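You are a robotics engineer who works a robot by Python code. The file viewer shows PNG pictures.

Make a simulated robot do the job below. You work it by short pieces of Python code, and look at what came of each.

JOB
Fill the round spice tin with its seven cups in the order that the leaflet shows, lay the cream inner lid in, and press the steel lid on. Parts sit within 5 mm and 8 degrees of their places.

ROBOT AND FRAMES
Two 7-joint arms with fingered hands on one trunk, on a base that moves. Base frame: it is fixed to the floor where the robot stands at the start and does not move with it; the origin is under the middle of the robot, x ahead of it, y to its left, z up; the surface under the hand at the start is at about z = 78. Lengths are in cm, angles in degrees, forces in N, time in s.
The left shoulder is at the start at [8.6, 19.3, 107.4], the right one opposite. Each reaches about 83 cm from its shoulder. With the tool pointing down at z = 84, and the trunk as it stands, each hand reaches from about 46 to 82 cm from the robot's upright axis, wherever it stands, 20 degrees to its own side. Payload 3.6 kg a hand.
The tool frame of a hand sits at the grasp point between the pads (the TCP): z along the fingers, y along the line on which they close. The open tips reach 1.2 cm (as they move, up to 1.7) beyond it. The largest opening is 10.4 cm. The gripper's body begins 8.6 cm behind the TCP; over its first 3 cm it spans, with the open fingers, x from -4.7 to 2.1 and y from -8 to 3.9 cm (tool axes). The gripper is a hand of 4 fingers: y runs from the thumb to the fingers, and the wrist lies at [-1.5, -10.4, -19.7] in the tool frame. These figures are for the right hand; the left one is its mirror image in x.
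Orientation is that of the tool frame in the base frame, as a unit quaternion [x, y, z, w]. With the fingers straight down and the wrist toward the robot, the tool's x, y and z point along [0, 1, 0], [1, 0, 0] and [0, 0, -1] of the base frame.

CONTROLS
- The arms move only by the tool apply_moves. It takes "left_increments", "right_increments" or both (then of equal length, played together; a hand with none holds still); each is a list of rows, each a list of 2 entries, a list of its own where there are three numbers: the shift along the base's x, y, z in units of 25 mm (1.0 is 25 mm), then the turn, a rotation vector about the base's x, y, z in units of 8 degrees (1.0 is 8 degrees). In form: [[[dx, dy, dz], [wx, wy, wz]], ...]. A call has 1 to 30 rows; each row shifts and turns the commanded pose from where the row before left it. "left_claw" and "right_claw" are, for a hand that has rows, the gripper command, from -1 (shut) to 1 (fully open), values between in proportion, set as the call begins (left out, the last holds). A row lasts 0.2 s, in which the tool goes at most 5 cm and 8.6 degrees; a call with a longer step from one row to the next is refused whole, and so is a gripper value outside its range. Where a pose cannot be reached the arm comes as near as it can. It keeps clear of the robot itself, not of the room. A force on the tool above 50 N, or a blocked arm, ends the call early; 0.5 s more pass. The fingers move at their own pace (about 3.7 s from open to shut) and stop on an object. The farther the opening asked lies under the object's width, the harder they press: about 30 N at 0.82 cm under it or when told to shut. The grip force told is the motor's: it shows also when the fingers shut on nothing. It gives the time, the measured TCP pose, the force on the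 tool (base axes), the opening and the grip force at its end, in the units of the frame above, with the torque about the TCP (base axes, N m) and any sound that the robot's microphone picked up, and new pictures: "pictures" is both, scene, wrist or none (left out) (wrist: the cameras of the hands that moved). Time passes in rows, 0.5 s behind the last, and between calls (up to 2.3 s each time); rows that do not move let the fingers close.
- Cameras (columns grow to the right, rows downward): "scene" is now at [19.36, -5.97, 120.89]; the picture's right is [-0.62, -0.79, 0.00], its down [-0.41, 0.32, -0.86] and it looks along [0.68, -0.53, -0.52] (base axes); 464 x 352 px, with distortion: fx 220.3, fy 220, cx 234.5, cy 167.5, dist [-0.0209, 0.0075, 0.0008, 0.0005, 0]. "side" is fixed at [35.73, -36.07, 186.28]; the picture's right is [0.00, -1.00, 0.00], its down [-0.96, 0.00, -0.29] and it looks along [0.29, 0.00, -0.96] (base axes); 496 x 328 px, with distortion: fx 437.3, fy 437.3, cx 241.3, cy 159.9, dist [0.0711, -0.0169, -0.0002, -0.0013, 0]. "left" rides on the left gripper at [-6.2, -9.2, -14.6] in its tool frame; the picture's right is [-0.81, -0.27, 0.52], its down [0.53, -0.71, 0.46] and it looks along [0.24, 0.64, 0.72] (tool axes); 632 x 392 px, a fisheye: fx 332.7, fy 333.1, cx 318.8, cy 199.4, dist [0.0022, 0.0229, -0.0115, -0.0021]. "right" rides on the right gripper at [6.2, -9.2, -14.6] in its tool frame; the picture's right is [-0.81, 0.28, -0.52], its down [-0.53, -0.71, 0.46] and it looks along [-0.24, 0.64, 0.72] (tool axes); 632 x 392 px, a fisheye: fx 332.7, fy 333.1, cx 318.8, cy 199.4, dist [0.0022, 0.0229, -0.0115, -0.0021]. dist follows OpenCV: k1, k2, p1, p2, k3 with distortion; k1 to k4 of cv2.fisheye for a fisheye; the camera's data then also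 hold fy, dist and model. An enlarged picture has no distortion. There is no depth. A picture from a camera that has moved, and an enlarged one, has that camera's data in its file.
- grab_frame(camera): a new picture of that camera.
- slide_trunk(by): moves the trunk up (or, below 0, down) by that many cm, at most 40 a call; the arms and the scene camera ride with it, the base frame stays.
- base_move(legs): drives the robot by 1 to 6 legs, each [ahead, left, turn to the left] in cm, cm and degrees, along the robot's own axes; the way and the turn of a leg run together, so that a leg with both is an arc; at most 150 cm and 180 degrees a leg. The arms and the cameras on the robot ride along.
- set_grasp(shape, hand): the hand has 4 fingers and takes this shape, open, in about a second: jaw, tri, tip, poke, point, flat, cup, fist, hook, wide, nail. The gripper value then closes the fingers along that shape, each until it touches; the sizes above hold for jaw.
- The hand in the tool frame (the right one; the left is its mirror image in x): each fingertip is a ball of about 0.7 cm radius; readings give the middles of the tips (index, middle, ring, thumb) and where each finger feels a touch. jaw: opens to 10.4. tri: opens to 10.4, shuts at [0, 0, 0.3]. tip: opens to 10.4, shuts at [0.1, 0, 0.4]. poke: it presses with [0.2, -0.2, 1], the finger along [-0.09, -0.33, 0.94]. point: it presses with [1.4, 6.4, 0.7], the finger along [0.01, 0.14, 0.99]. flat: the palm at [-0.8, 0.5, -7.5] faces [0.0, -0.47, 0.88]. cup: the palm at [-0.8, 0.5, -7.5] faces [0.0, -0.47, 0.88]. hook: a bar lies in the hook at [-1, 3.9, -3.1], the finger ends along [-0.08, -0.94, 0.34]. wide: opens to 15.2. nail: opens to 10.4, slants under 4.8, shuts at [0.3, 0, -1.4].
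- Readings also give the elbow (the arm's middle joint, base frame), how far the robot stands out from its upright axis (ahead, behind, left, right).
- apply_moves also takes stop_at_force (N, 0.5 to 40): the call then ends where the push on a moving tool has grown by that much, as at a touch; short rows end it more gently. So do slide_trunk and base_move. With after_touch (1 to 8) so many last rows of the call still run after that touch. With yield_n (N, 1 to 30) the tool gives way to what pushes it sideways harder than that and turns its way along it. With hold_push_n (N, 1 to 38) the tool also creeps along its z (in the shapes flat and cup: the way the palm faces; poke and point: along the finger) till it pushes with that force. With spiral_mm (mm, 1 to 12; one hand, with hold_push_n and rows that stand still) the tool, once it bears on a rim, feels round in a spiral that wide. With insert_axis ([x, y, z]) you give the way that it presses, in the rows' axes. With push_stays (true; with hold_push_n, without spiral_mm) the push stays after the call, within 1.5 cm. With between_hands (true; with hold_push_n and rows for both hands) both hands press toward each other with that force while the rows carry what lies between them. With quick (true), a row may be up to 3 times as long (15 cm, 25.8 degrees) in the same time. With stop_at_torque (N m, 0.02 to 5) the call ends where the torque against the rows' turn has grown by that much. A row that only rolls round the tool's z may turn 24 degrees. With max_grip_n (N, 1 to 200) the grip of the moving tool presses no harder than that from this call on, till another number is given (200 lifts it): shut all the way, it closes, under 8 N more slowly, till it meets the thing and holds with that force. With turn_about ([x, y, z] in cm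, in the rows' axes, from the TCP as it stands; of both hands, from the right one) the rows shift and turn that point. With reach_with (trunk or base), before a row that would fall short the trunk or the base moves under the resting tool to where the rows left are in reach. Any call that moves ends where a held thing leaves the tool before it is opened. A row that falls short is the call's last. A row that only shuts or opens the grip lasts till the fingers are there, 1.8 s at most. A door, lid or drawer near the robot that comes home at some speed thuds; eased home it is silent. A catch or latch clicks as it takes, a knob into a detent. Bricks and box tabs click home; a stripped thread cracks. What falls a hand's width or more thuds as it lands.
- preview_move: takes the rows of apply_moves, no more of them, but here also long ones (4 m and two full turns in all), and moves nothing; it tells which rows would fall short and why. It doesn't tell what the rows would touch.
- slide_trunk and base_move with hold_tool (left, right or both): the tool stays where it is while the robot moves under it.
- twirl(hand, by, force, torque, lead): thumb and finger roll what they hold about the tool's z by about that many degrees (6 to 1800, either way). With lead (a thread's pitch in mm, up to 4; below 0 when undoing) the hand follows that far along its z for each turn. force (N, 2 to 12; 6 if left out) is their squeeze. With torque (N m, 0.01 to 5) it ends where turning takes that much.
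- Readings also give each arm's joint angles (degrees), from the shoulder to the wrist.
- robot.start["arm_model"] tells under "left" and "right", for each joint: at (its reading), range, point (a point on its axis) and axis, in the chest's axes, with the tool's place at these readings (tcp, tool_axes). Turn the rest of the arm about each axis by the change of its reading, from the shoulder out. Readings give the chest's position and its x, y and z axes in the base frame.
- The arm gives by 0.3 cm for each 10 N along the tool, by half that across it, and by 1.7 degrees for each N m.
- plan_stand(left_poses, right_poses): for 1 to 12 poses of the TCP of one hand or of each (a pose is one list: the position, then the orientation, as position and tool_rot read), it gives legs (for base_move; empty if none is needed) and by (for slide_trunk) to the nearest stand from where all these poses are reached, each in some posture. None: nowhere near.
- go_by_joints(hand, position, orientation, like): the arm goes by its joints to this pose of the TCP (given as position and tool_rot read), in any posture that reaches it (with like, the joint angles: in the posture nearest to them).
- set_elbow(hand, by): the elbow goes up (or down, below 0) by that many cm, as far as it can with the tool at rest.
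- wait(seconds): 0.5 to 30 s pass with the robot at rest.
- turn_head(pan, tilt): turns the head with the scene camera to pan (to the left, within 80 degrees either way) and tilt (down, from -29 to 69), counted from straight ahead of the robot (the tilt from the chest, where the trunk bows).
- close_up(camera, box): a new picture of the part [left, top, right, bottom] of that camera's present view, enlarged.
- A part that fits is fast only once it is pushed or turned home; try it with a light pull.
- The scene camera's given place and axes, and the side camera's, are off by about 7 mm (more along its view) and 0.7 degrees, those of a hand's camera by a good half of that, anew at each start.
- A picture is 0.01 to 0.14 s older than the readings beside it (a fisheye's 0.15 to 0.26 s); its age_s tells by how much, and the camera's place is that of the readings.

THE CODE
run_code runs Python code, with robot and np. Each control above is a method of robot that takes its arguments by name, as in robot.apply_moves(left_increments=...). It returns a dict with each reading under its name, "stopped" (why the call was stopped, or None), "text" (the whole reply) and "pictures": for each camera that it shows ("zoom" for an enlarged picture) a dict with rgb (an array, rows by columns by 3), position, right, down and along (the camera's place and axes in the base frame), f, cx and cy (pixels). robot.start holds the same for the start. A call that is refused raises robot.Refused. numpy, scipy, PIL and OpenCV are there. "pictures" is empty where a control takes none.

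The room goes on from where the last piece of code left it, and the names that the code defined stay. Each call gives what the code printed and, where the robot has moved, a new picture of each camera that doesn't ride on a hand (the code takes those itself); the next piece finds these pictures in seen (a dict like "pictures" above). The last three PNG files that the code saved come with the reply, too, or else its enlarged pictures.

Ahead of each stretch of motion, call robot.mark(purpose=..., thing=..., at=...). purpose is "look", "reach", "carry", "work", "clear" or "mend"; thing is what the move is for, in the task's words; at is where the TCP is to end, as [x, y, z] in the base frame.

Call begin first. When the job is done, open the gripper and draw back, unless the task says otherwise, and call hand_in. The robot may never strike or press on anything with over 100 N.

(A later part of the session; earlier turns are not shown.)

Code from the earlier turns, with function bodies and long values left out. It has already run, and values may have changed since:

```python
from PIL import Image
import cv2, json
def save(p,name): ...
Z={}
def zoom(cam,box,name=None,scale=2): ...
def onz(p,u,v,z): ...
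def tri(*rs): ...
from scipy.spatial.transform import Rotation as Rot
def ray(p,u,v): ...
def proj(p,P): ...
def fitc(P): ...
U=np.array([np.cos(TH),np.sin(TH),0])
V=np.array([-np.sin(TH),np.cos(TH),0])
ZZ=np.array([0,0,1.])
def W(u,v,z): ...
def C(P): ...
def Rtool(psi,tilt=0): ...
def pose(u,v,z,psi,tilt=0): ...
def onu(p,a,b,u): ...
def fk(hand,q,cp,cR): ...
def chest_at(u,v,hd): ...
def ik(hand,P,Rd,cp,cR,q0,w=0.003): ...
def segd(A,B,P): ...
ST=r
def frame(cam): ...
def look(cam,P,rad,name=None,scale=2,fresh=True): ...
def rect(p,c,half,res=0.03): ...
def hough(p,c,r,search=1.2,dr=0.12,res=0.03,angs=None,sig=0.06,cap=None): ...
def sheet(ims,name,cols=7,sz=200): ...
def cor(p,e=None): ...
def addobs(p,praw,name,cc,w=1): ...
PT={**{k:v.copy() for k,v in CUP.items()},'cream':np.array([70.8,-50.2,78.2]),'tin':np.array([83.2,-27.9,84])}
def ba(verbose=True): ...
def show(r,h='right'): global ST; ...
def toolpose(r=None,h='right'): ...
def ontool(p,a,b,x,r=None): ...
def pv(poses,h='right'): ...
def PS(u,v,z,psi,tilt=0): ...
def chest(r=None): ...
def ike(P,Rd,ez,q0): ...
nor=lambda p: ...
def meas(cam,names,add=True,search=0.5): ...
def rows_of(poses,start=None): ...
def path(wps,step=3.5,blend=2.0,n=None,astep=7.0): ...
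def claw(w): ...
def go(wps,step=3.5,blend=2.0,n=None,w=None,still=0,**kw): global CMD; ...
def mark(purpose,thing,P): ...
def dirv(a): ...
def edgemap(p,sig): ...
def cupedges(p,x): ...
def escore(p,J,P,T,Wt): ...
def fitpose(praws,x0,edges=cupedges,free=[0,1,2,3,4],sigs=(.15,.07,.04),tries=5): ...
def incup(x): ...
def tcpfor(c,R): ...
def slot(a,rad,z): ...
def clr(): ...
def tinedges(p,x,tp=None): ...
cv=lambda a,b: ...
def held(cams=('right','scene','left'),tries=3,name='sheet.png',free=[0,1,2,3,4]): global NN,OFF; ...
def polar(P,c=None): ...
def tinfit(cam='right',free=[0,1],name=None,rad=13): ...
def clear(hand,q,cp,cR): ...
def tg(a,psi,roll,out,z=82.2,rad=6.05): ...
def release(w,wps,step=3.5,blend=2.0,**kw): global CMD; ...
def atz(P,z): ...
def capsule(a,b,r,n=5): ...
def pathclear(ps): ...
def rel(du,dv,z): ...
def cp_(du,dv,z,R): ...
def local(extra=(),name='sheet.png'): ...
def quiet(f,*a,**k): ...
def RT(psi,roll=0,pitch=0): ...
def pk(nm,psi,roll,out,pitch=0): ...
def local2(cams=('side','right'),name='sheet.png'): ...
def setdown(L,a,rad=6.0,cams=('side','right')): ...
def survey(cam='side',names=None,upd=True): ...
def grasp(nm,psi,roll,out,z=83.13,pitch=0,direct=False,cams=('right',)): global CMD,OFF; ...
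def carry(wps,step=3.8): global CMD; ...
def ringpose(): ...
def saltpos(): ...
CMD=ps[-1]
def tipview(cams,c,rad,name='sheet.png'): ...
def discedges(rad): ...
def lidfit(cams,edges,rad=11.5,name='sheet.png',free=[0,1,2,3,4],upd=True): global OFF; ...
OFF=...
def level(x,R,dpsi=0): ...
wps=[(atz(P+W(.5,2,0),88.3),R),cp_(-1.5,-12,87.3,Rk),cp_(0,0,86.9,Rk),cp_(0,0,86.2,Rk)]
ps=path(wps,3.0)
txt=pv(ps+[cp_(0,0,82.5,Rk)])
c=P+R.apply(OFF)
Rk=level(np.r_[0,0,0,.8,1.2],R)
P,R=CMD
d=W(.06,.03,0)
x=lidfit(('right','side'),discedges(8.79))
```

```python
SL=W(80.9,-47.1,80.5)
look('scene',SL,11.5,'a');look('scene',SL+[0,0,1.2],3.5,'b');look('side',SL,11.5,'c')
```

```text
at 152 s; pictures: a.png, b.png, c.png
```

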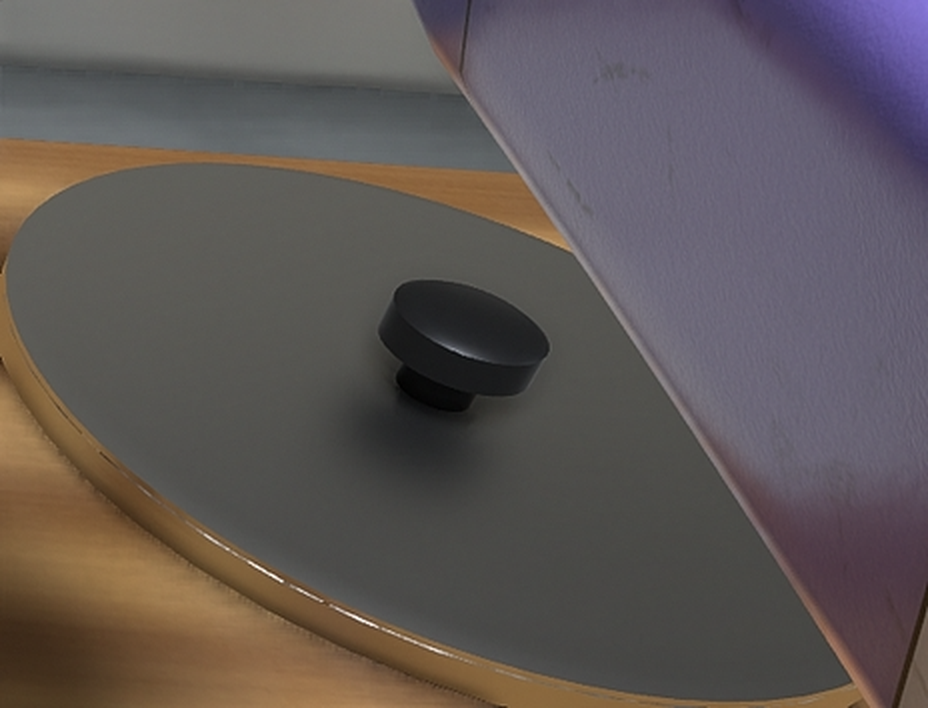

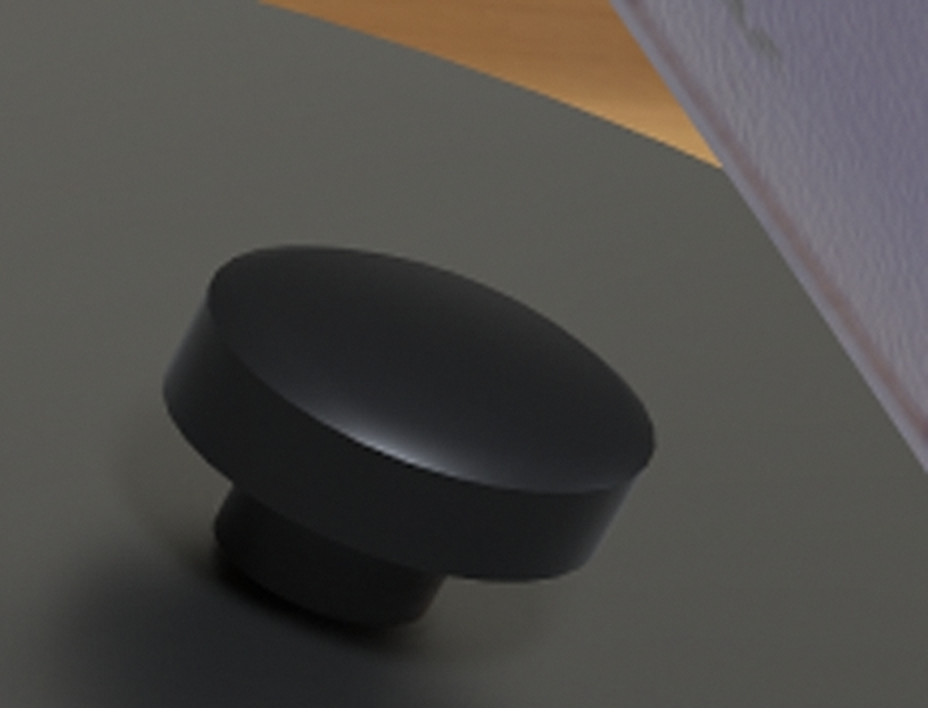

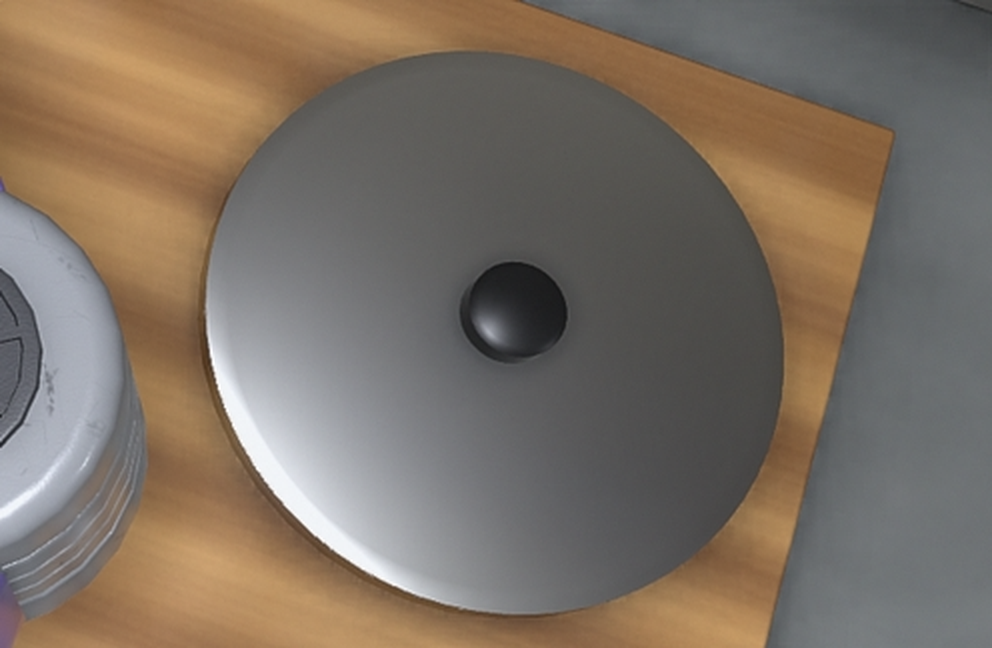

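```python
pa,pb,pc=cor(Z['a']),cor(Z['b']),cor(Z['c'])
def cz(p,pts,z): return fitc(C([onz(p,a/2,b/2,z) for a,b in pts]))[:2]
for z in (80.0,80.3,80.6): print('edge',z,cz(pa,[(6,280),(40,210),(215,163),(400,188),(560,247),(100,447),(290,583),(470,657),(740,702),(845,688)],z),cz(pc,[(206,310),(470,51),(783,365),(520,614),(300,112),(700,165),(700,545),(300,525)],z))
for z in (82.4,82.7,83.0): print('ktop',z,cz(pb,[(208,297),(290,246),(480,287),(620,390),(655,445),(560,493),(410,463),(270,383)],z),cz(pc,[(470,308),(514,261),(567,314),(522,357)],z))
for z in (81.6,81.9,82.2): print('kbot',z,cz(pb,[(165,395),(190,445),(232,483),(445,575),(510,582),(575,566)],z))
for z in (80.5,80.8,81.1): print('stem',z,cz(pb,[(215,535),(245,580),(300,613),(370,628),(420,612)],z))
for z in (79.1,): print('skirt',z,cz(pa,[(0,360),(60,448),(200,566),(350,650),(490,701)],z))
```

```text
edge 80.0 (array([ 81.02, -47.29]), np.float64(9.73)) (array([ 80.75, -47.01]), np.float64(9.59))
edge 80.3 (array([ 80.66, -46.98]), np.float64(9.65)) (array([ 80.65, -46.93]), np.float64(9.56))
edge 80.6 (array([ 80.3 , -46.67]), np.float64(9.58)) (array([ 80.55, -46.86]), np.float64(9.53))
ktop 82.4 (array([ 81.07, -47.29]), np.float64(1.59)) (array([ 80.86, -47.08]), np.float64(1.6))
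ktop 82.7 (array([ 80.68, -46.96]), np.float64(1.57)) (array([ 80.75, -47.  ]), np.float64(1.6))
ktop 83.0 (array([ 80.3 , -46.63]), np.float64(1.56)) (array([ 80.65, -46.93]), np.float64(1.59))
kbot 81.6 (array([ 80.79, -47.05]), np.float64(1.57))
kbot 81.9 (array([ 80.41, -46.73]), np.float64(1.56))
kbot 82.2 (array([ 80.04, -46.41]), np.float64(1.55))
stem 80.5 (array([ 80.53, -46.84]), np.float64(0.75))
stem 80.8 (array([ 80.17, -46.53]), np.float64(0.75))
stem 81.1 (array([ 79.81, -46.22]), np.float64(0.74))
skirt 79.1 (array([ 81.02, -47.35]), np.float64(9.94))
at 152 s; pictures: none, as the robot has not moved
```

```python
SL=W(80.67,-46.95,80.35);Rk=RT(35)
P,R=CMD
wps=[(atz(P+W(-.3,-1.5,0),88.3),R),(W(85,-14,89),RT(57)),(atz(SL+W(.2,2,0),88),Rk),(atz(SL,85.2),Rk)]
pathclear(path(wps));txt=pv(path(wps)+[(atz(SL,82.4),Rk)]);print(txt)
if txt.startswith('every'):
    mark('clear','cream inner lid',atz(SL,85.2))
    r=release(4.8,wps,step=4)
    c=tinfit('side')
    praw=look('side',PT['tin']-[0,0,1],11,'a');p=cor(praw)
    cc,rr,s,v1=hough(p,atz(PT['tin'],84.3),1.1,search=.5,dr=0,res=.02,sig=.03);print('knob',C(cc),polar(cc,c))
    look('scene',PT['tin']-[0,0,1],11,'b')
    tipview(('right','scene'),atz(SL,83),5)
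    for cam in ('right','scene'):
        cc,rr,s,vis=hough(cor(Z['tv_'+cam]),atz(SL,82.75),1.58,search=.4,dr=0,res=.02,sig=.03);t,R=toolpose();print(cam,C(cc).round(2),R.inv().apply(cc-t).round(2))
```

```text
path clearance leaflet 5.6 tin 2.51
every row is in reach
right fingertips at the last pose, as now bent (base frame): [[60.0, -71.8, 81.9], [58.9, -73.4, 88.1], [59.2, -74.9, 88.8], [57.2, -72.6, 82.1]]
t 157.6 uvz [ 80.75 -47.07  85.05] psi 35.1 zaxis [ 0.004  0.001 -1.   ] F [ 0.3 -0.3  0.2] T [0.01, 0.03, 0.01] w 4.91 gf 0.0 stopped None
  tips [[0.06, 3.11, 0.38], [-0.9, -0.42, -4.74], [-2.47, -0.68, -5.52], [-0.01, -3.25, 0.29]] q [-25.1, 58.5, 79.6, 76.8, 92.7, -71.7, -37.5] elbow [ 44.5 -51.2  99.8] chest [14.18, -15.99, 108.48]
  > right joints allow a turn about the tool's z of: [190.0, -50.0]
  > stops so far: 1
  err [ 0.08 -0.12 -0.15] [ 0.04 -0.25  0.14]
tin by side [87.15  3.14 85.03] 2.77
knob [87.16135479  3.10397444 84.3       ] (0.04, -74.0)
right [ 80.64 -46.97  82.75] [ 0.15 -0.04  2.3 ]
scene [ 80.64 -46.92  82.75] [ 0.2  -0.02  2.3 ]
at 158 s; pictures: scene, side, a.png, b.png, sheet.png
```

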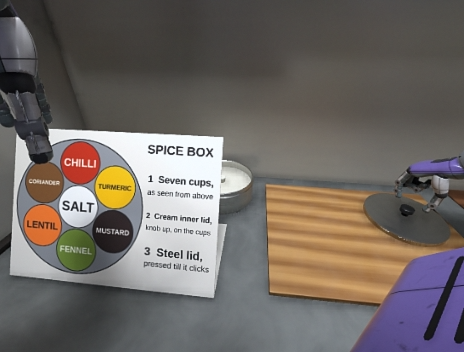

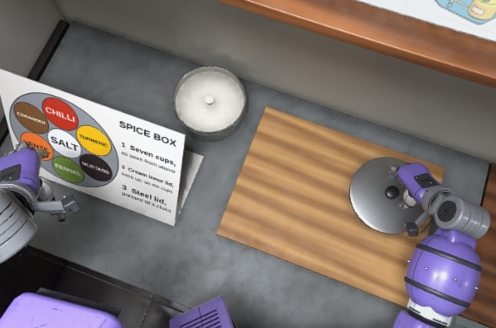

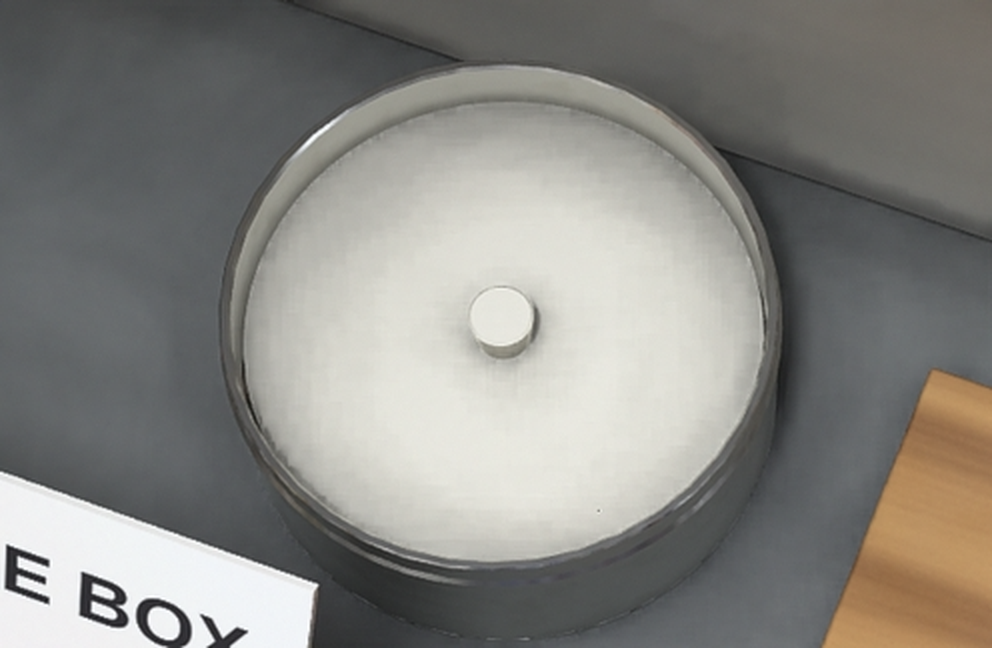

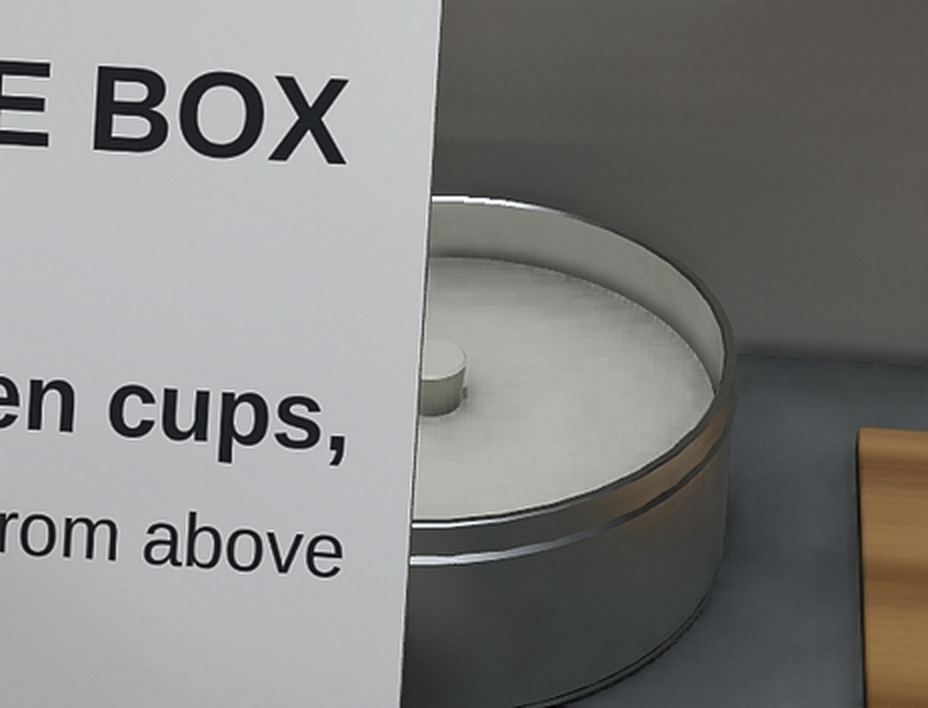

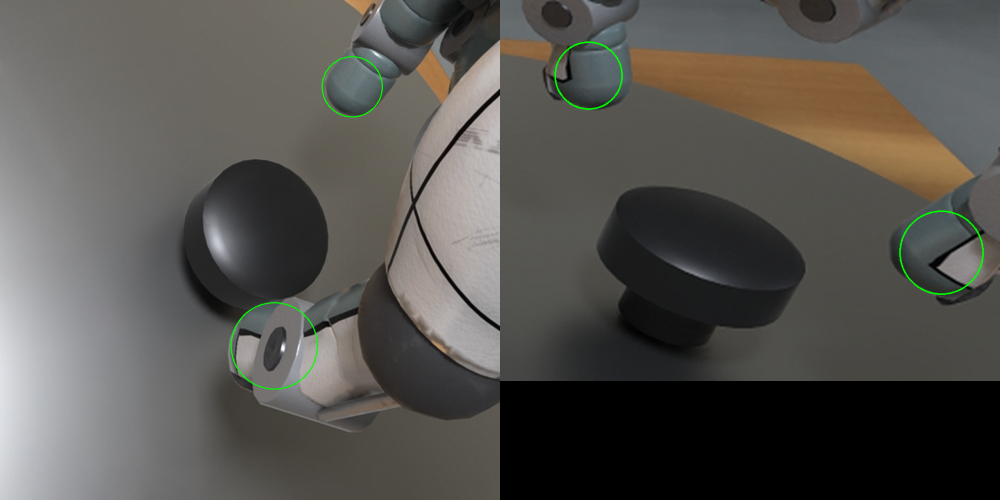

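```python
PT['tin']=W(87.15,3.13,85.03)
P,R=CMD;P=P+R.apply([.17,0,0])
mark('reach','steel lid',atz(P,82.48))
r=go([(atz(P,84),R),(atz(P,82.47),R)],n=6,blend=.5,stop_at_force=3)
tipview(('right','scene'),atz(SL,82.3),4.5,name='a.png')
for cam in ('right','scene'):
    cc,rr,s,vis=hough(cor(Z['tv_'+cam]),atz(SL,82.75),1.58,search=.4,dr=0,res=.02,sig=.03);t,R_=toolpose();k=R_.inv().apply(cc-t);print(cam,C(cc).round(2),k.round(2))
if not r['stopped'] and abs(k[0])<.25:
    r=go([],still=4,w=0,max_grip_n=20)
    if ST['right_gripper_force']>14 and ST['right_gripper_width']>2.3:
        OFF=np.array([0,0,2.15]);mark('carry','steel lid',atz(PT['tin'],87.5))
        r=go([(CMD[0]+[0,0,2.0],R)],n=5)
        x=lidfit(('right','scene','side'),discedges(9.58),rad=12)
```

```text
t 159.3 uvz [ 80.58 -46.96  82.39] psi 35.1 zaxis [ 0.004 -0.001 -1.   ] F [ 0.1 -0.6  0.1] T [0.01, 0.01, 0.02] w 4.91 gf 0.1 stopped None
  tips [[0.06, 3.11, 0.38], [-0.9, -0.42, -4.74], [-2.47, -0.68, -5.52], [-0.01, -3.25, 0.29]] q [-23.3, 57.0, 74.9, 77.1, 92.5, -68.4, -38.7] elbow [ 44.3 -50.9  99. ] chest [14.18, -16.0, 108.48]
  > right joints allow a turn about the tool's z of: [190.0, -50.0]
  > stops so far: 1
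  err [ 0.   -0.15 -0.08] [-0.07 -0.22  0.14]
right [ 80.6  -46.94  82.75] [ 0.    0.03 -0.36]
scene [ 80.64 -46.92  82.75] [-0.01  0.08 -0.36]
t 161.8 uvz [ 80.58 -46.98  82.4 ] psi 34.8 zaxis [ 0.006 -0.002 -1.   ] F [0.2 0.2 0.3] T [0.0, -0.05, -0.07] w 2.75 gf 19.6 stopped None
  tips [[1.19, 1.7, 0.44], [-0.84, -0.28, -5.66], [-2.49, -0.53, -6.48], [-0.15, -2.0, 0.4]] q [-23.3, 57.0, 74.9, 77.2, 92.4, -68.2, -38.5] elbow [ 44.3 -50.9  99.1] chest [14.18, -16.0, 108.48]
  > left_mean force: [-0.11, 0.04, -0.13]
  > right_mean force: [0.1, -0.16, 0.33]
  > right_touch: [[1.14, 1.48, 0.38], -, -, [-0.01, -1.57, 0.29]]
  > right joints allow a turn about the tool's z of: [190.0, -50.0]
  > stops so far: 1
  err [ 0.01 -0.17 -0.07] [-0.1  -0.33 -0.18]
t 163.3 uvz [ 80.67 -46.86  84.47] psi 35.1 zaxis [ 0.004 -0.001 -1.   ] F [-0.3  0.2 -1.2] T [-0.02, -0.02, -0.03] w 2.2 gf 19.9 stopped None
  tips [[0.03, 1.91, 0.4], [-0.92, -0.31, -5.88], [-2.45, -0.34, -6.71], [0.43, -2.15, 0.28]] q [-24.2, 57.7, 78.3, 77.5, 92.1, -71.0, -37.4] elbow [ 44.5 -51.1  99.5] chest [14.19, -16.01, 108.48]
  > right_touch: [[0.02, 1.61, 0.41], -, -, [0.21, -1.64, 0.22]]
  > right joints allow a turn about the tool's z of: [200.0, -50.0]
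  > stops so far: 1
  err [ 0.09 -0.05 -0.  ] [-0.07 -0.22  0.14]
('right', 'scene', 'side') lid [ 80.57 -46.89  82.37] tilt [ 0.18 -0.59] 8.87 OFF [ 0.04 -0.1   2.1 ]
at 163 s; pictures: scene, side, a.png, sheet.png
```

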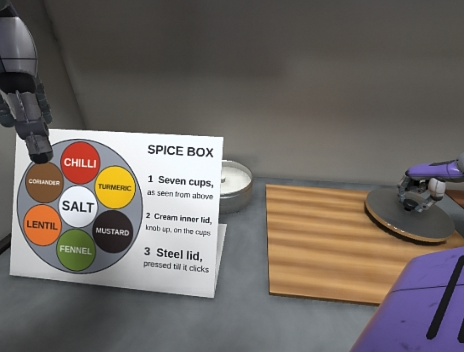

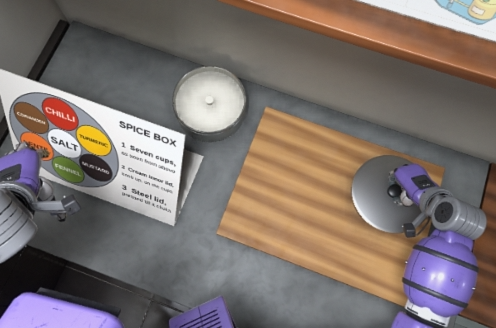

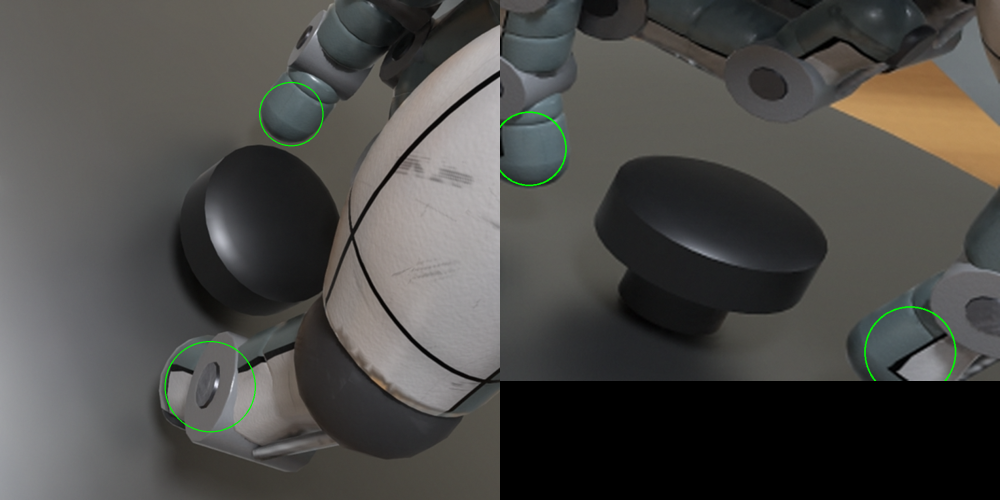

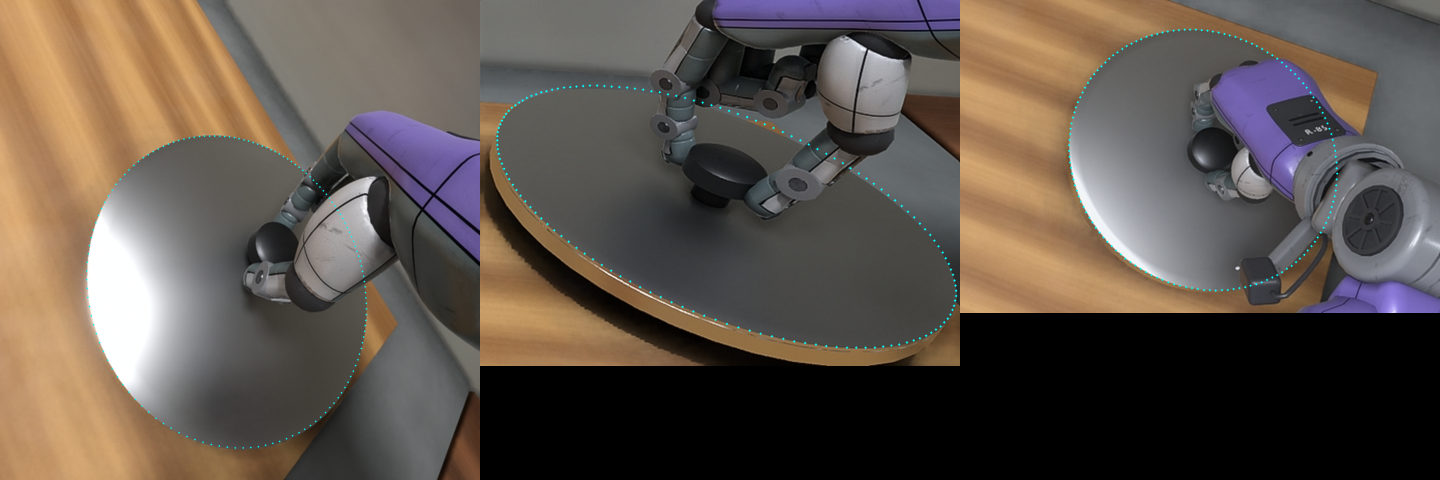

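```python
r=go([(CMD[0]+[0,0,1.0],CMD[1])],n=3,still=2,w=0,max_grip_n=12)
x=lidfit(('right','scene','side'),discedges(9.58),rad=12)
r2=robot.grab_frame(camera='right');print(r2.get('right_fingertips'))
tipview(('right','scene'),toolpose()[0],4.5,name='a.png')
```

```text
t 164.5 uvz [ 80.51 -47.01  85.29] psi 35.1 zaxis [ 0.004 -0.001 -1.   ] F [-0.1 -0.1 -1.2] T [0.0, 0.0, 0.01] w 2.53 gf 12.3 stopped None
  tips [[0.11, 1.89, 0.32], [-0.92, -0.31, -5.88], [-2.45, -0.34, -6.71], [0.0, -2.1, 0.35]] q [-24.6, 58.2, 79.8, 77.6, 91.9, -72.3, -36.9] elbow [ 44.8 -51.   99.4] chest [14.19, -16.01, 108.48]
  > left_mean force: [0.38, -0.03, -0.11]
  > right_mean force: [-0.02, -0.28, -1.64]
  > right_touch: [[0.06, 1.5, 0.39], -, -, [-0.14, -1.6, 0.36]]
  > right joints allow a turn about the tool's z of: [200.0, -50.0]
  > stops so far: 1
  err [-0.06 -0.2  -0.18] [-0.07 -0.22  0.14]
('right', 'scene', 'side') lid [ 80.68 -47.11  83.27] tilt [-1.12 -1.5 ] 8.82 OFF [-0.18  0.08  2.02]
None
at 165 s; pictures: scene, side, sheet.png, a.png
```

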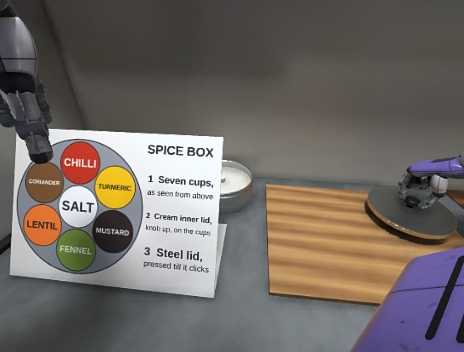

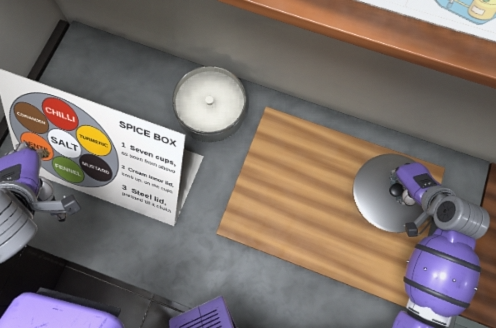

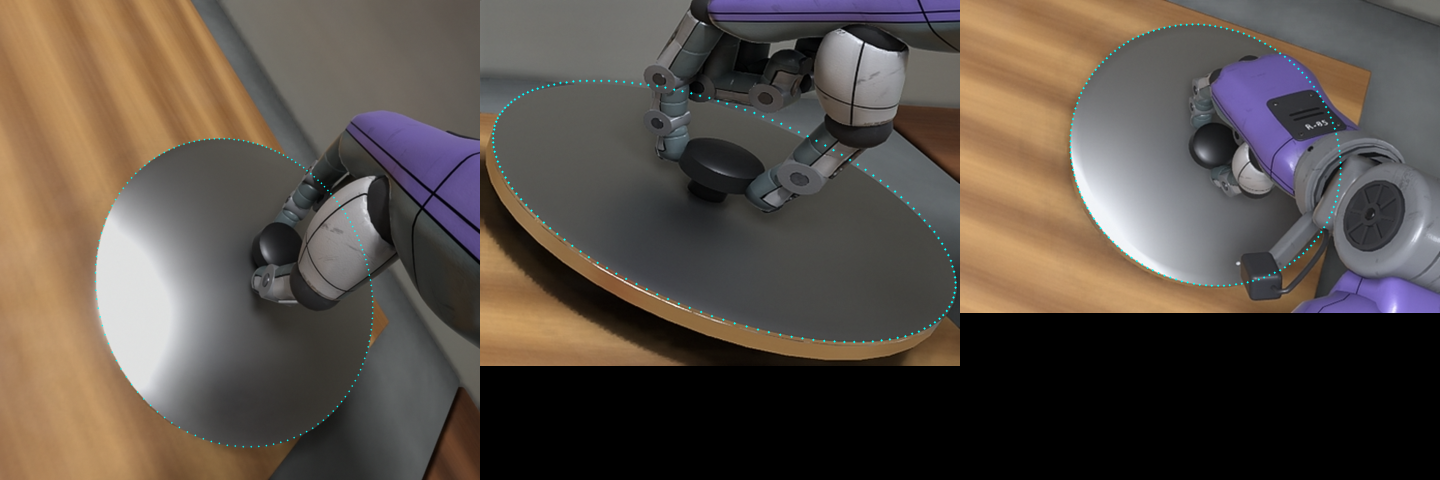

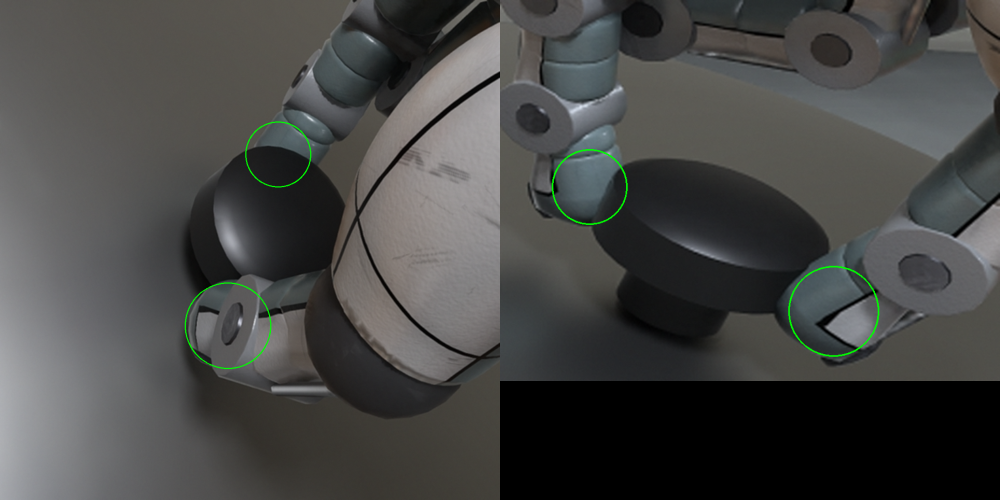

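```python
P,R=CMD;Rk=level(x,R,25)
wps=[(atz(P+W(1,6,0),89.0),R),cp_(-2,-20,87.9,level(x,R,14)),cp_(0,0,87.8,Rk),cp_(0,0,87.2,Rk)]
ps=path(wps,3.0);pathclear(ps);print([(polar(P+R.apply(OFF))[0],round(float((P+R.apply(OFF))[2]),1)) for P,R in ps]);txt=pv(ps+[cp_(0,0,84,Rk)]);print(txt)
if txt.startswith('every'):
    r=go(wps,step=3.0);clr()
    x=lidfit(('right','scene','side'),discedges(9.58),rad=12)
    lidfit(('right',),discedges(9.58),name=None,upd=False,rad=12);lidfit(('side',),discedges(9.58),name=None,upd=False,free=[0,1],rad=12)
```

```text
path clearance leaflet 4.7 tin 3.7
[(49.62, 83.9), (47.96, 84.9), (45.45, 86.3), (42.74, 87.0), (39.85, 87.2), (36.96, 87.3), (34.07, 87.4), (31.18, 87.5), (28.29, 87.6), (25.4, 87.7), (22.51, 87.8), (19.62, 87.9), (16.74, 87.9), (13.85, 87.9), (10.96, 87.9), (8.07, 87.8), (5.18, 87.8), (2.29, 87.8), (0.68, 87.5), (0.0, 87.2)]
every row is in reach
right fingertips at the last pose, as now bent (base frame): [[83.9, -26.5, 85.5], [83.0, -28.7, 91.8], [84.0, -30.0, 92.5], [80.9, -29.1, 85.7]]
t 168.9 uvz [86.92  3.11 89.  ] psi 60.2 zaxis [-0.032  0.001 -0.999] F [ 1.3 -0.9 -1.6] T [0.02, 0.0, 0.01] w 2.57 gf 12.2 stopped None
  tips [[0.0, 1.9, 0.42], [-0.9, -0.17, -5.9], [-2.45, -0.34, -6.71], [0.0, -2.1, 0.35]] q [-40.0, 121.9, 66.2, 69.2, 109.0, -48.0, -9.9] elbow [ 64.2 -27.8 111.7] chest [14.19, -15.99, 108.54]
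  > right_touch: [[0.0, 1.53, 0.41], -, -, [-0.02, -1.64, 0.31]]
  > right joints allow a turn about the tool's z of: [100.0, -40.0]
  > stops so far: 1
  err [-0.1  -0.03 -0.22] [-0.35  0.01  0.19]
  clear {'fore': 10.9, 'wrist': 10.4, 'cam': 4.6, 'wall': 9.8}
('right', 'scene', 'side') lid [86.84  2.86 87.26] tilt [-0.08  1.38] 7.18 OFF [-0.1  -0.23  1.74]
('right',) lid [86.82  2.86 87.22] tilt [-0.32  0.98] 2.84 OFF [-0.09 -0.25  1.79]
('side',) lid [86.98  2.95 87.26] tilt [0. 0.] 3.14 OFF [-0.18 -0.08  1.73]
at 169 s; pictures: scene, side, sheet.png
```

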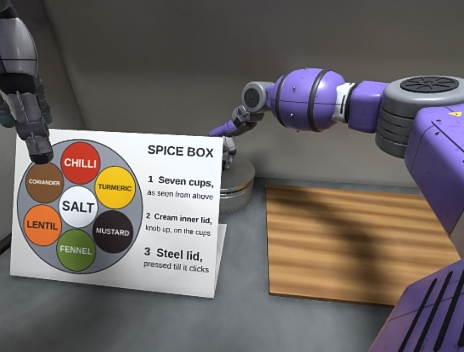

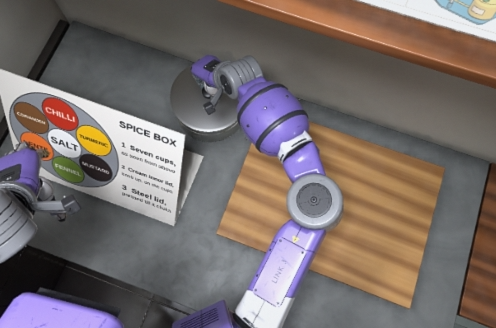

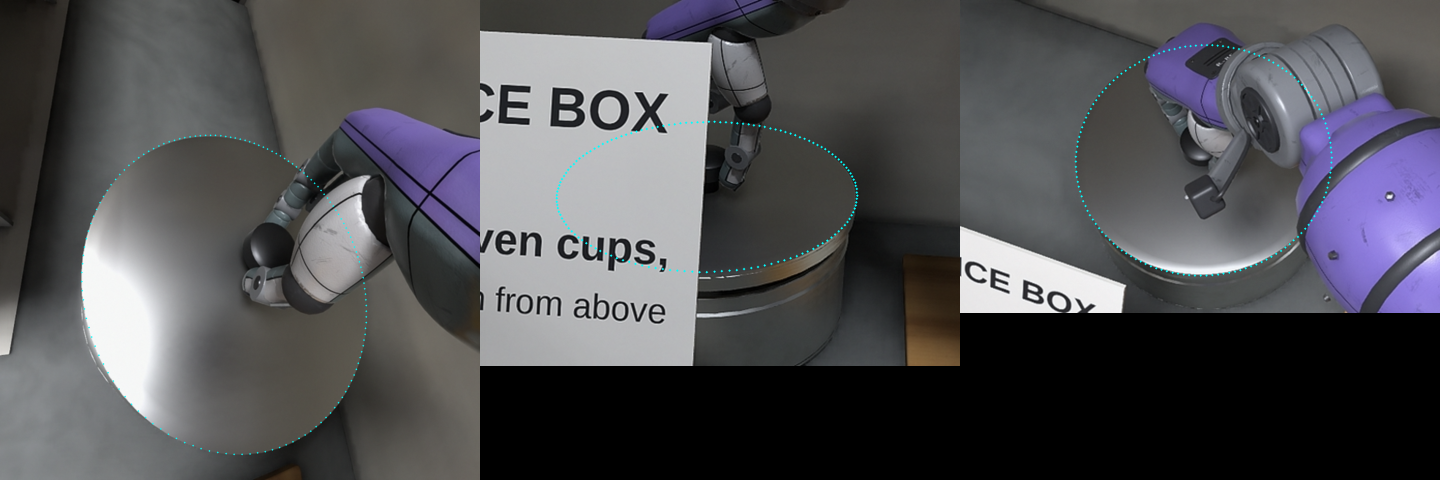

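```python
def steeledges(Rt=9.6,Rb=9.68,H=1.2):
    def f(p,x):
        Rc=Rot.from_rotvec(np.radians(x[3]*U+x[4]*V));n=Rc.apply(ZZ);a=np.radians(np.arange(0,360,2.5));e=Rc.apply(np.c_[np.cos(a),np.sin(a),0*a]);tg=np.cross(n,e)
        B=x[:3]-H*n+Rb*e;v=p['position']-B;v/=np.linalg.norm(v,axis=1)[:,None]
        return np.vstack([x[:3]+Rt*e,B]),np.vstack([tg,tg]),np.r_[np.ones(len(a)),((v*e).sum(1)>0.15)*1.]
    return f
for Rt in (9.55,9.62,9.7):
    xx,s,im=fitpose([Z['c']],np.r_[SL,0,0],edges=steeledges(Rt,Rt+.05),free=[0,1],tries=1,sigs=(.06,.03));print(Rt,C(xx[:3]).round(2),round(s,2))
prs=[look(k,x[:3]-[0,0,1],11) for k in('right','scene','side')]
for Rt in (9.55,9.62,9.7):
    xx,s,im=fitpose(prs,x,edges=steeledges(Rt,Rt+.05),tries=1,sigs=(.06,.03));print(Rt,C(xx[:3]).round(2),xx[3:].round(2),round(s,2))
    x2,s,_=fitpose(prs[2:],xx,edges=steeledges(Rt,Rt+.05),free=[0,1],tries=1,sigs=(.06,.03));print('  side',C(x2[:3]).round(2),round(s,2))
    if Rt==9.62: sheet(im[1:],'sheet.png',2,800)
t,R=toolpose()
cc,rr,s,vis=hough(cor(look('right',t,4)),x[:3]+[0,0,2.35],1.58,search=.5,dr=0.05,res=.02,sig=.03);print('knob',C(cc),rr)
```

```text
9.55 [ 80.7  -46.93  80.35] 3.43
9.62 [ 80.74 -46.94  80.35] 3.73
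9.7 [ 80.8  -46.97  80.35] 3.2
9.55 [86.81  2.84 87.3 ] [-0.07  1.1 ] 7.22
  side [86.88  2.93 87.3 ] 2.89
9.62 [86.88  2.89 87.19] [-0.37  1.43] 7.14
  side [86.97  2.94 87.19] 2.9
9.7 [86.96  2.93 87.07] [-0.61  2.04] 6.91
  side [87.08  2.95 87.07] 2.85
knob [86.82515453  2.91911062 89.61491986] 1.5348456390862197
at 169 s; pictures: sheet.png
```

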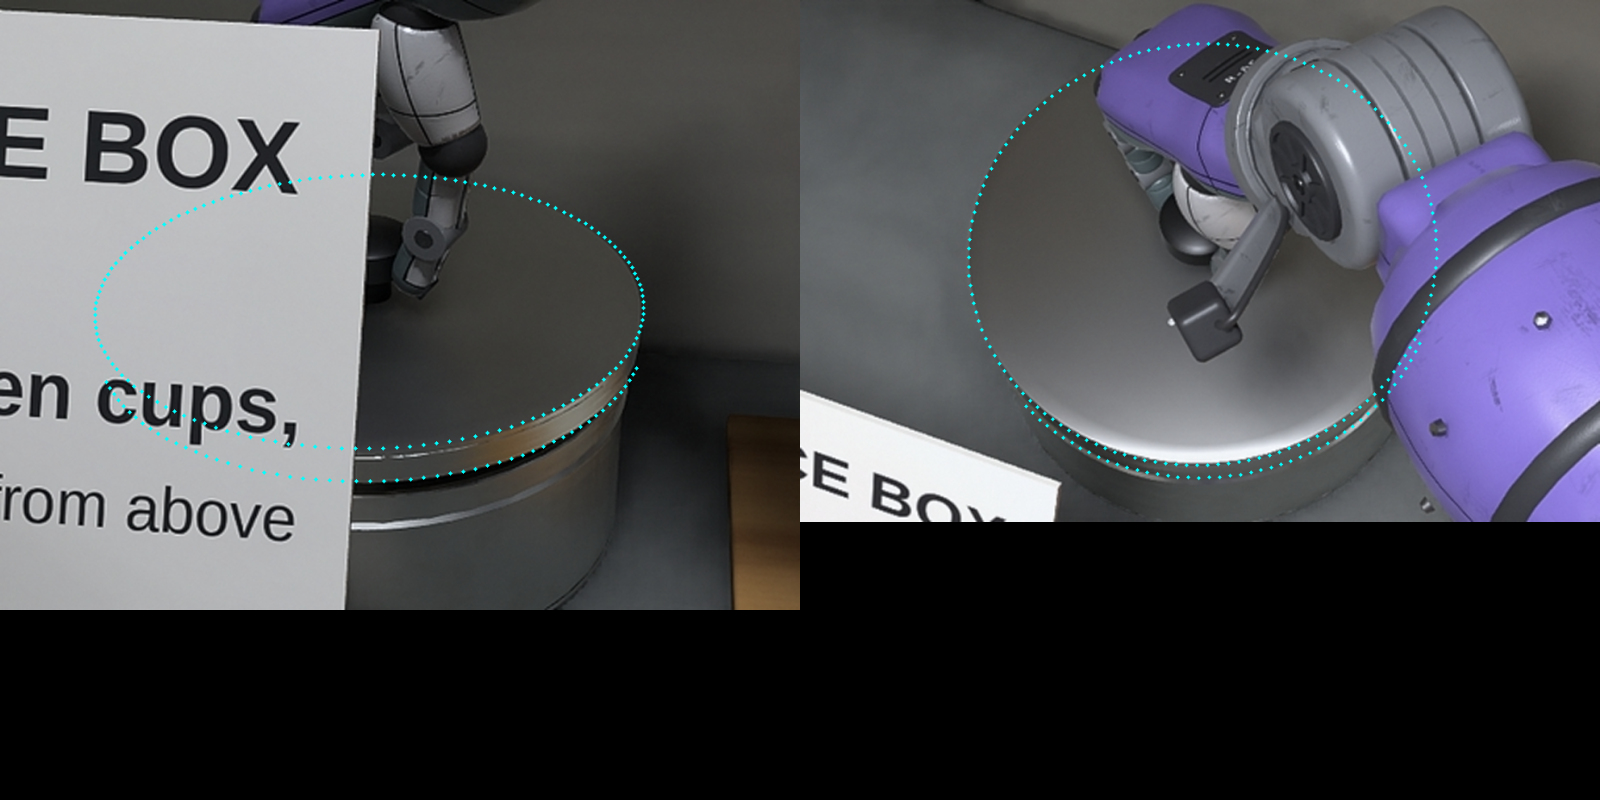

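```python
OFF=np.array([-.15,-.1,2.0]);P,R=CMD;c=P+R.apply(OFF);Rk=level(np.r_[0,0,0,-.2,.6],R)
c=c+W(.2,.19,0)
r=go([(c-[0,0,.4]-Rk.apply(OFF),Rk),(c-[0,0,2.2]-Rk.apply(OFF),Rk)],n=13,blend=.1,stop_at_force=4)
def steelfit(name='sheet.png'):
    t,R=toolpose();c=t+R.apply(OFF);prs=[look(k,c-[0,0,1],11) for k in('right','scene','side')]
    xx,s,im=fitpose(prs,np.r_[c,0,0],edges=steeledges(9.6,9.66),tries=2,sigs=(.12,.06,.03));print(C(xx[:3]).round(2),xx[3:].round(2),round(s,2))
    sheet([prs[1]['rgb'],im[2]],name,2,700);return xx
x=steelfit()
```

```text
t 171.3 uvz [87.33  3.2  87.88] psi 60.1 zaxis [-0.022  0.002 -1.   ] F [-0.2 -0.4 -0.9] T [-0.02, 0.08, 0.0] w 2.57 gf 11.8 stopped stopped in row 9 (right hand): the force on the tool changed by as much as was asked; the commanded pose now lies on the row's line, as far along as the tool got
  tips [[-0.05, 2.05, 0.33], [-0.9, -0.17, -5.9], [-2.45, -0.34, -6.71], [0.1, -2.12, 0.29]] q [-41.2, 122.3, 65.8, 68.8, 108.9, -46.3, -10.3] elbow [ 64.2 -27.8 111.1] chest [14.16, -16.01, 108.54]
  > right_touch: [[-0.03, 1.53, 0.39], -, -, [0.09, -1.61, 0.33]]
  > right joints allow a turn about the tool's z of: [100.0, -40.0]
  > stops so far: 1
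  > stopped in row 9 (right hand): the force on the tool changed by as much as was asked; the commanded pose now lies on the row's line, as far along as the tool got
  err [0. 0. 0.] [0. 0. 0.]
[87.18  3.11 85.96] [-1.1   2.62] 7.37
at 171 s; pictures: scene, side, sheet.png
```

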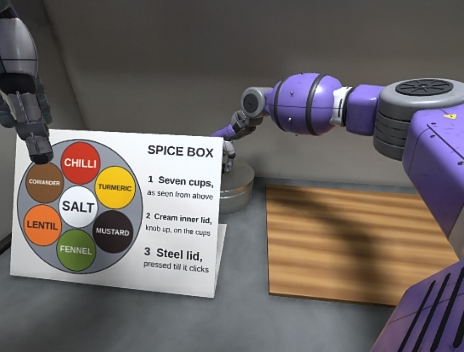

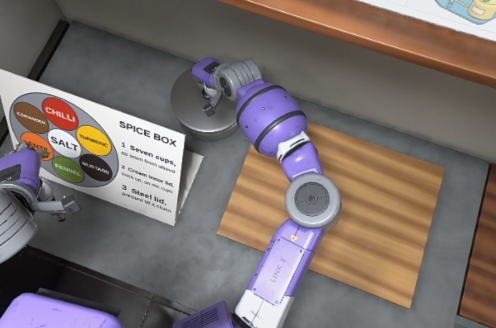

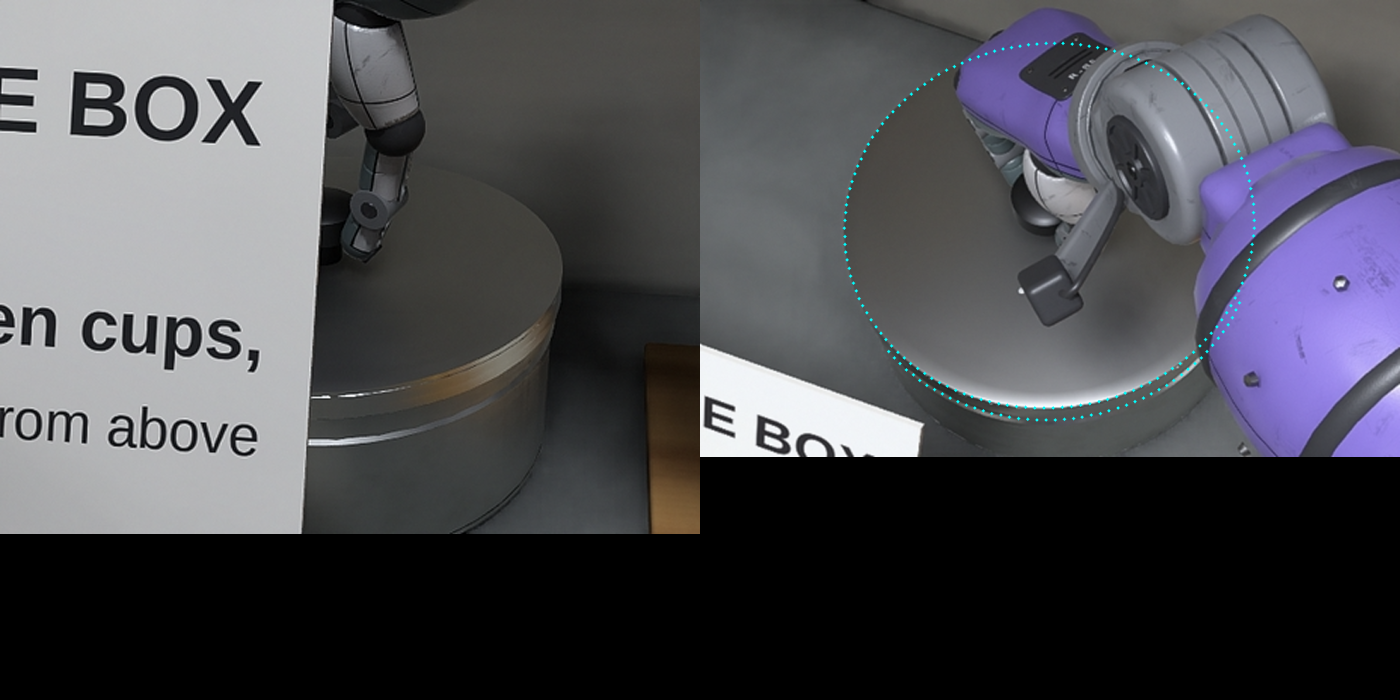

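```python
lidfit(('right',),discedges(9.6),name='b.png',upd=False,rad=12)
p=look('scene',PT['tin']+W(-4,-5.5,-.5),5.5);Z['a']=p
def rimview(p,name,zs=(84.05,85.03)):
    q=cor(p);im=cv2.resize(np.clip(p['rgb']*1.8,0,255).astype(np.uint8),None,fx=2.5,fy=2.5,interpolation=cv2.INTER_CUBIC)
    for z,rad in zip(zs,(9.35,9.25)):
        for a in np.arange(-175,-70,10):
            c=proj(q,slot(a,rad,z))[0]*2.5+.75;cv2.circle(im,(int(c[0]),int(c[1])),2,(0,255,255),-1)
    Image.fromarray(im).save(name)
rimview(p,'a.png')
```

```text
('right',) lid [87.17  3.11 85.95] tilt [-1.17  2.66] 2.92 OFF [ 0.05 -0.14  1.93]
at 171 s; pictures: b.png, a.png
```

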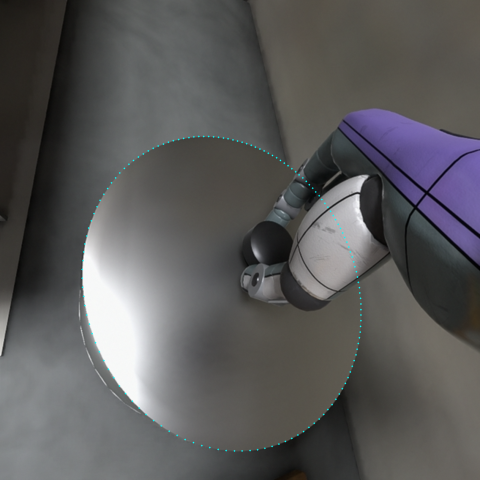

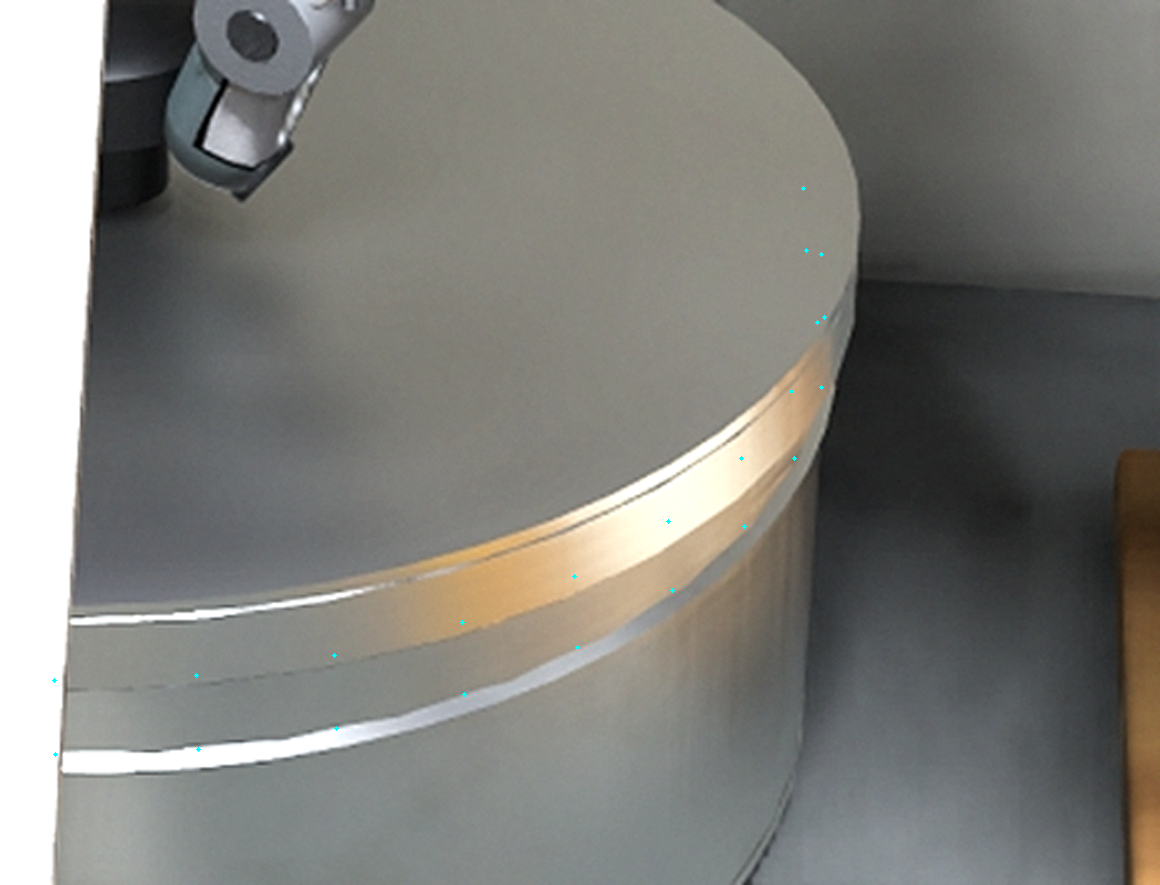

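```python
P,R=CMD;c=P+R.apply(OFF);Rk=level(np.r_[0,0,0,-.9,2.1],R);d=0.2*dirv(-156)
r=go([(P+d+[0,0,.12],R),(c+d+[0,0,.05]-Rk.apply(OFF),Rk)],n=6,blend=.05,still=2)
lidfit(('right',),discedges(9.6),name=None,upd=False,rad=12);x=steelfit()
p=look('scene',PT['tin']+W(-4,-5.5,-.5),5.5);rimview(p,'a.png')
```

```text
t 172.9 uvz [86.98  3.14 88.16] psi 60.0 zaxis [ 0.018  0.021 -1.   ] F [-1.1 -1.1 -0.6] T [-0.02, 0.01, -0.03] w 2.54 gf 11.8 stopped None
  tips [[0.13, 2.0, 0.48], [-0.9, -0.17, -5.9], [-2.45, -0.34, -6.71], [-0.01, -2.02, 0.26]] q [-40.0, 120.3, 64.7, 73.0, 105.6, -43.3, -7.5] elbow [ 64.1 -28.3 111. ] chest [14.17, -16.01, 108.54]
  > left_mean force: [-0.22, 0.25, 0.01]
  > right_mean force: [-1.28, -0.9, -1.25]
  > right_touch: [[0.16, 1.57, 0.34], -, -, [0.01, -1.54, 0.32]]
  > right joints allow a turn about the tool's z of: [110.0, -40.0]
  > stops so far: 1
  err [-0.1   0.06  0.23] [ 0.18 -0.17 -0.12]
('right',) lid [87.11  3.19 85.94] tilt [ 0.47 -0.18] 2.79 OFF [-0.08  0.05  2.23]
[87.12  3.17 85.95] [ 0.7  -0.28] 7.19
at 173 s; pictures: scene, side, sheet.png, a.png
```

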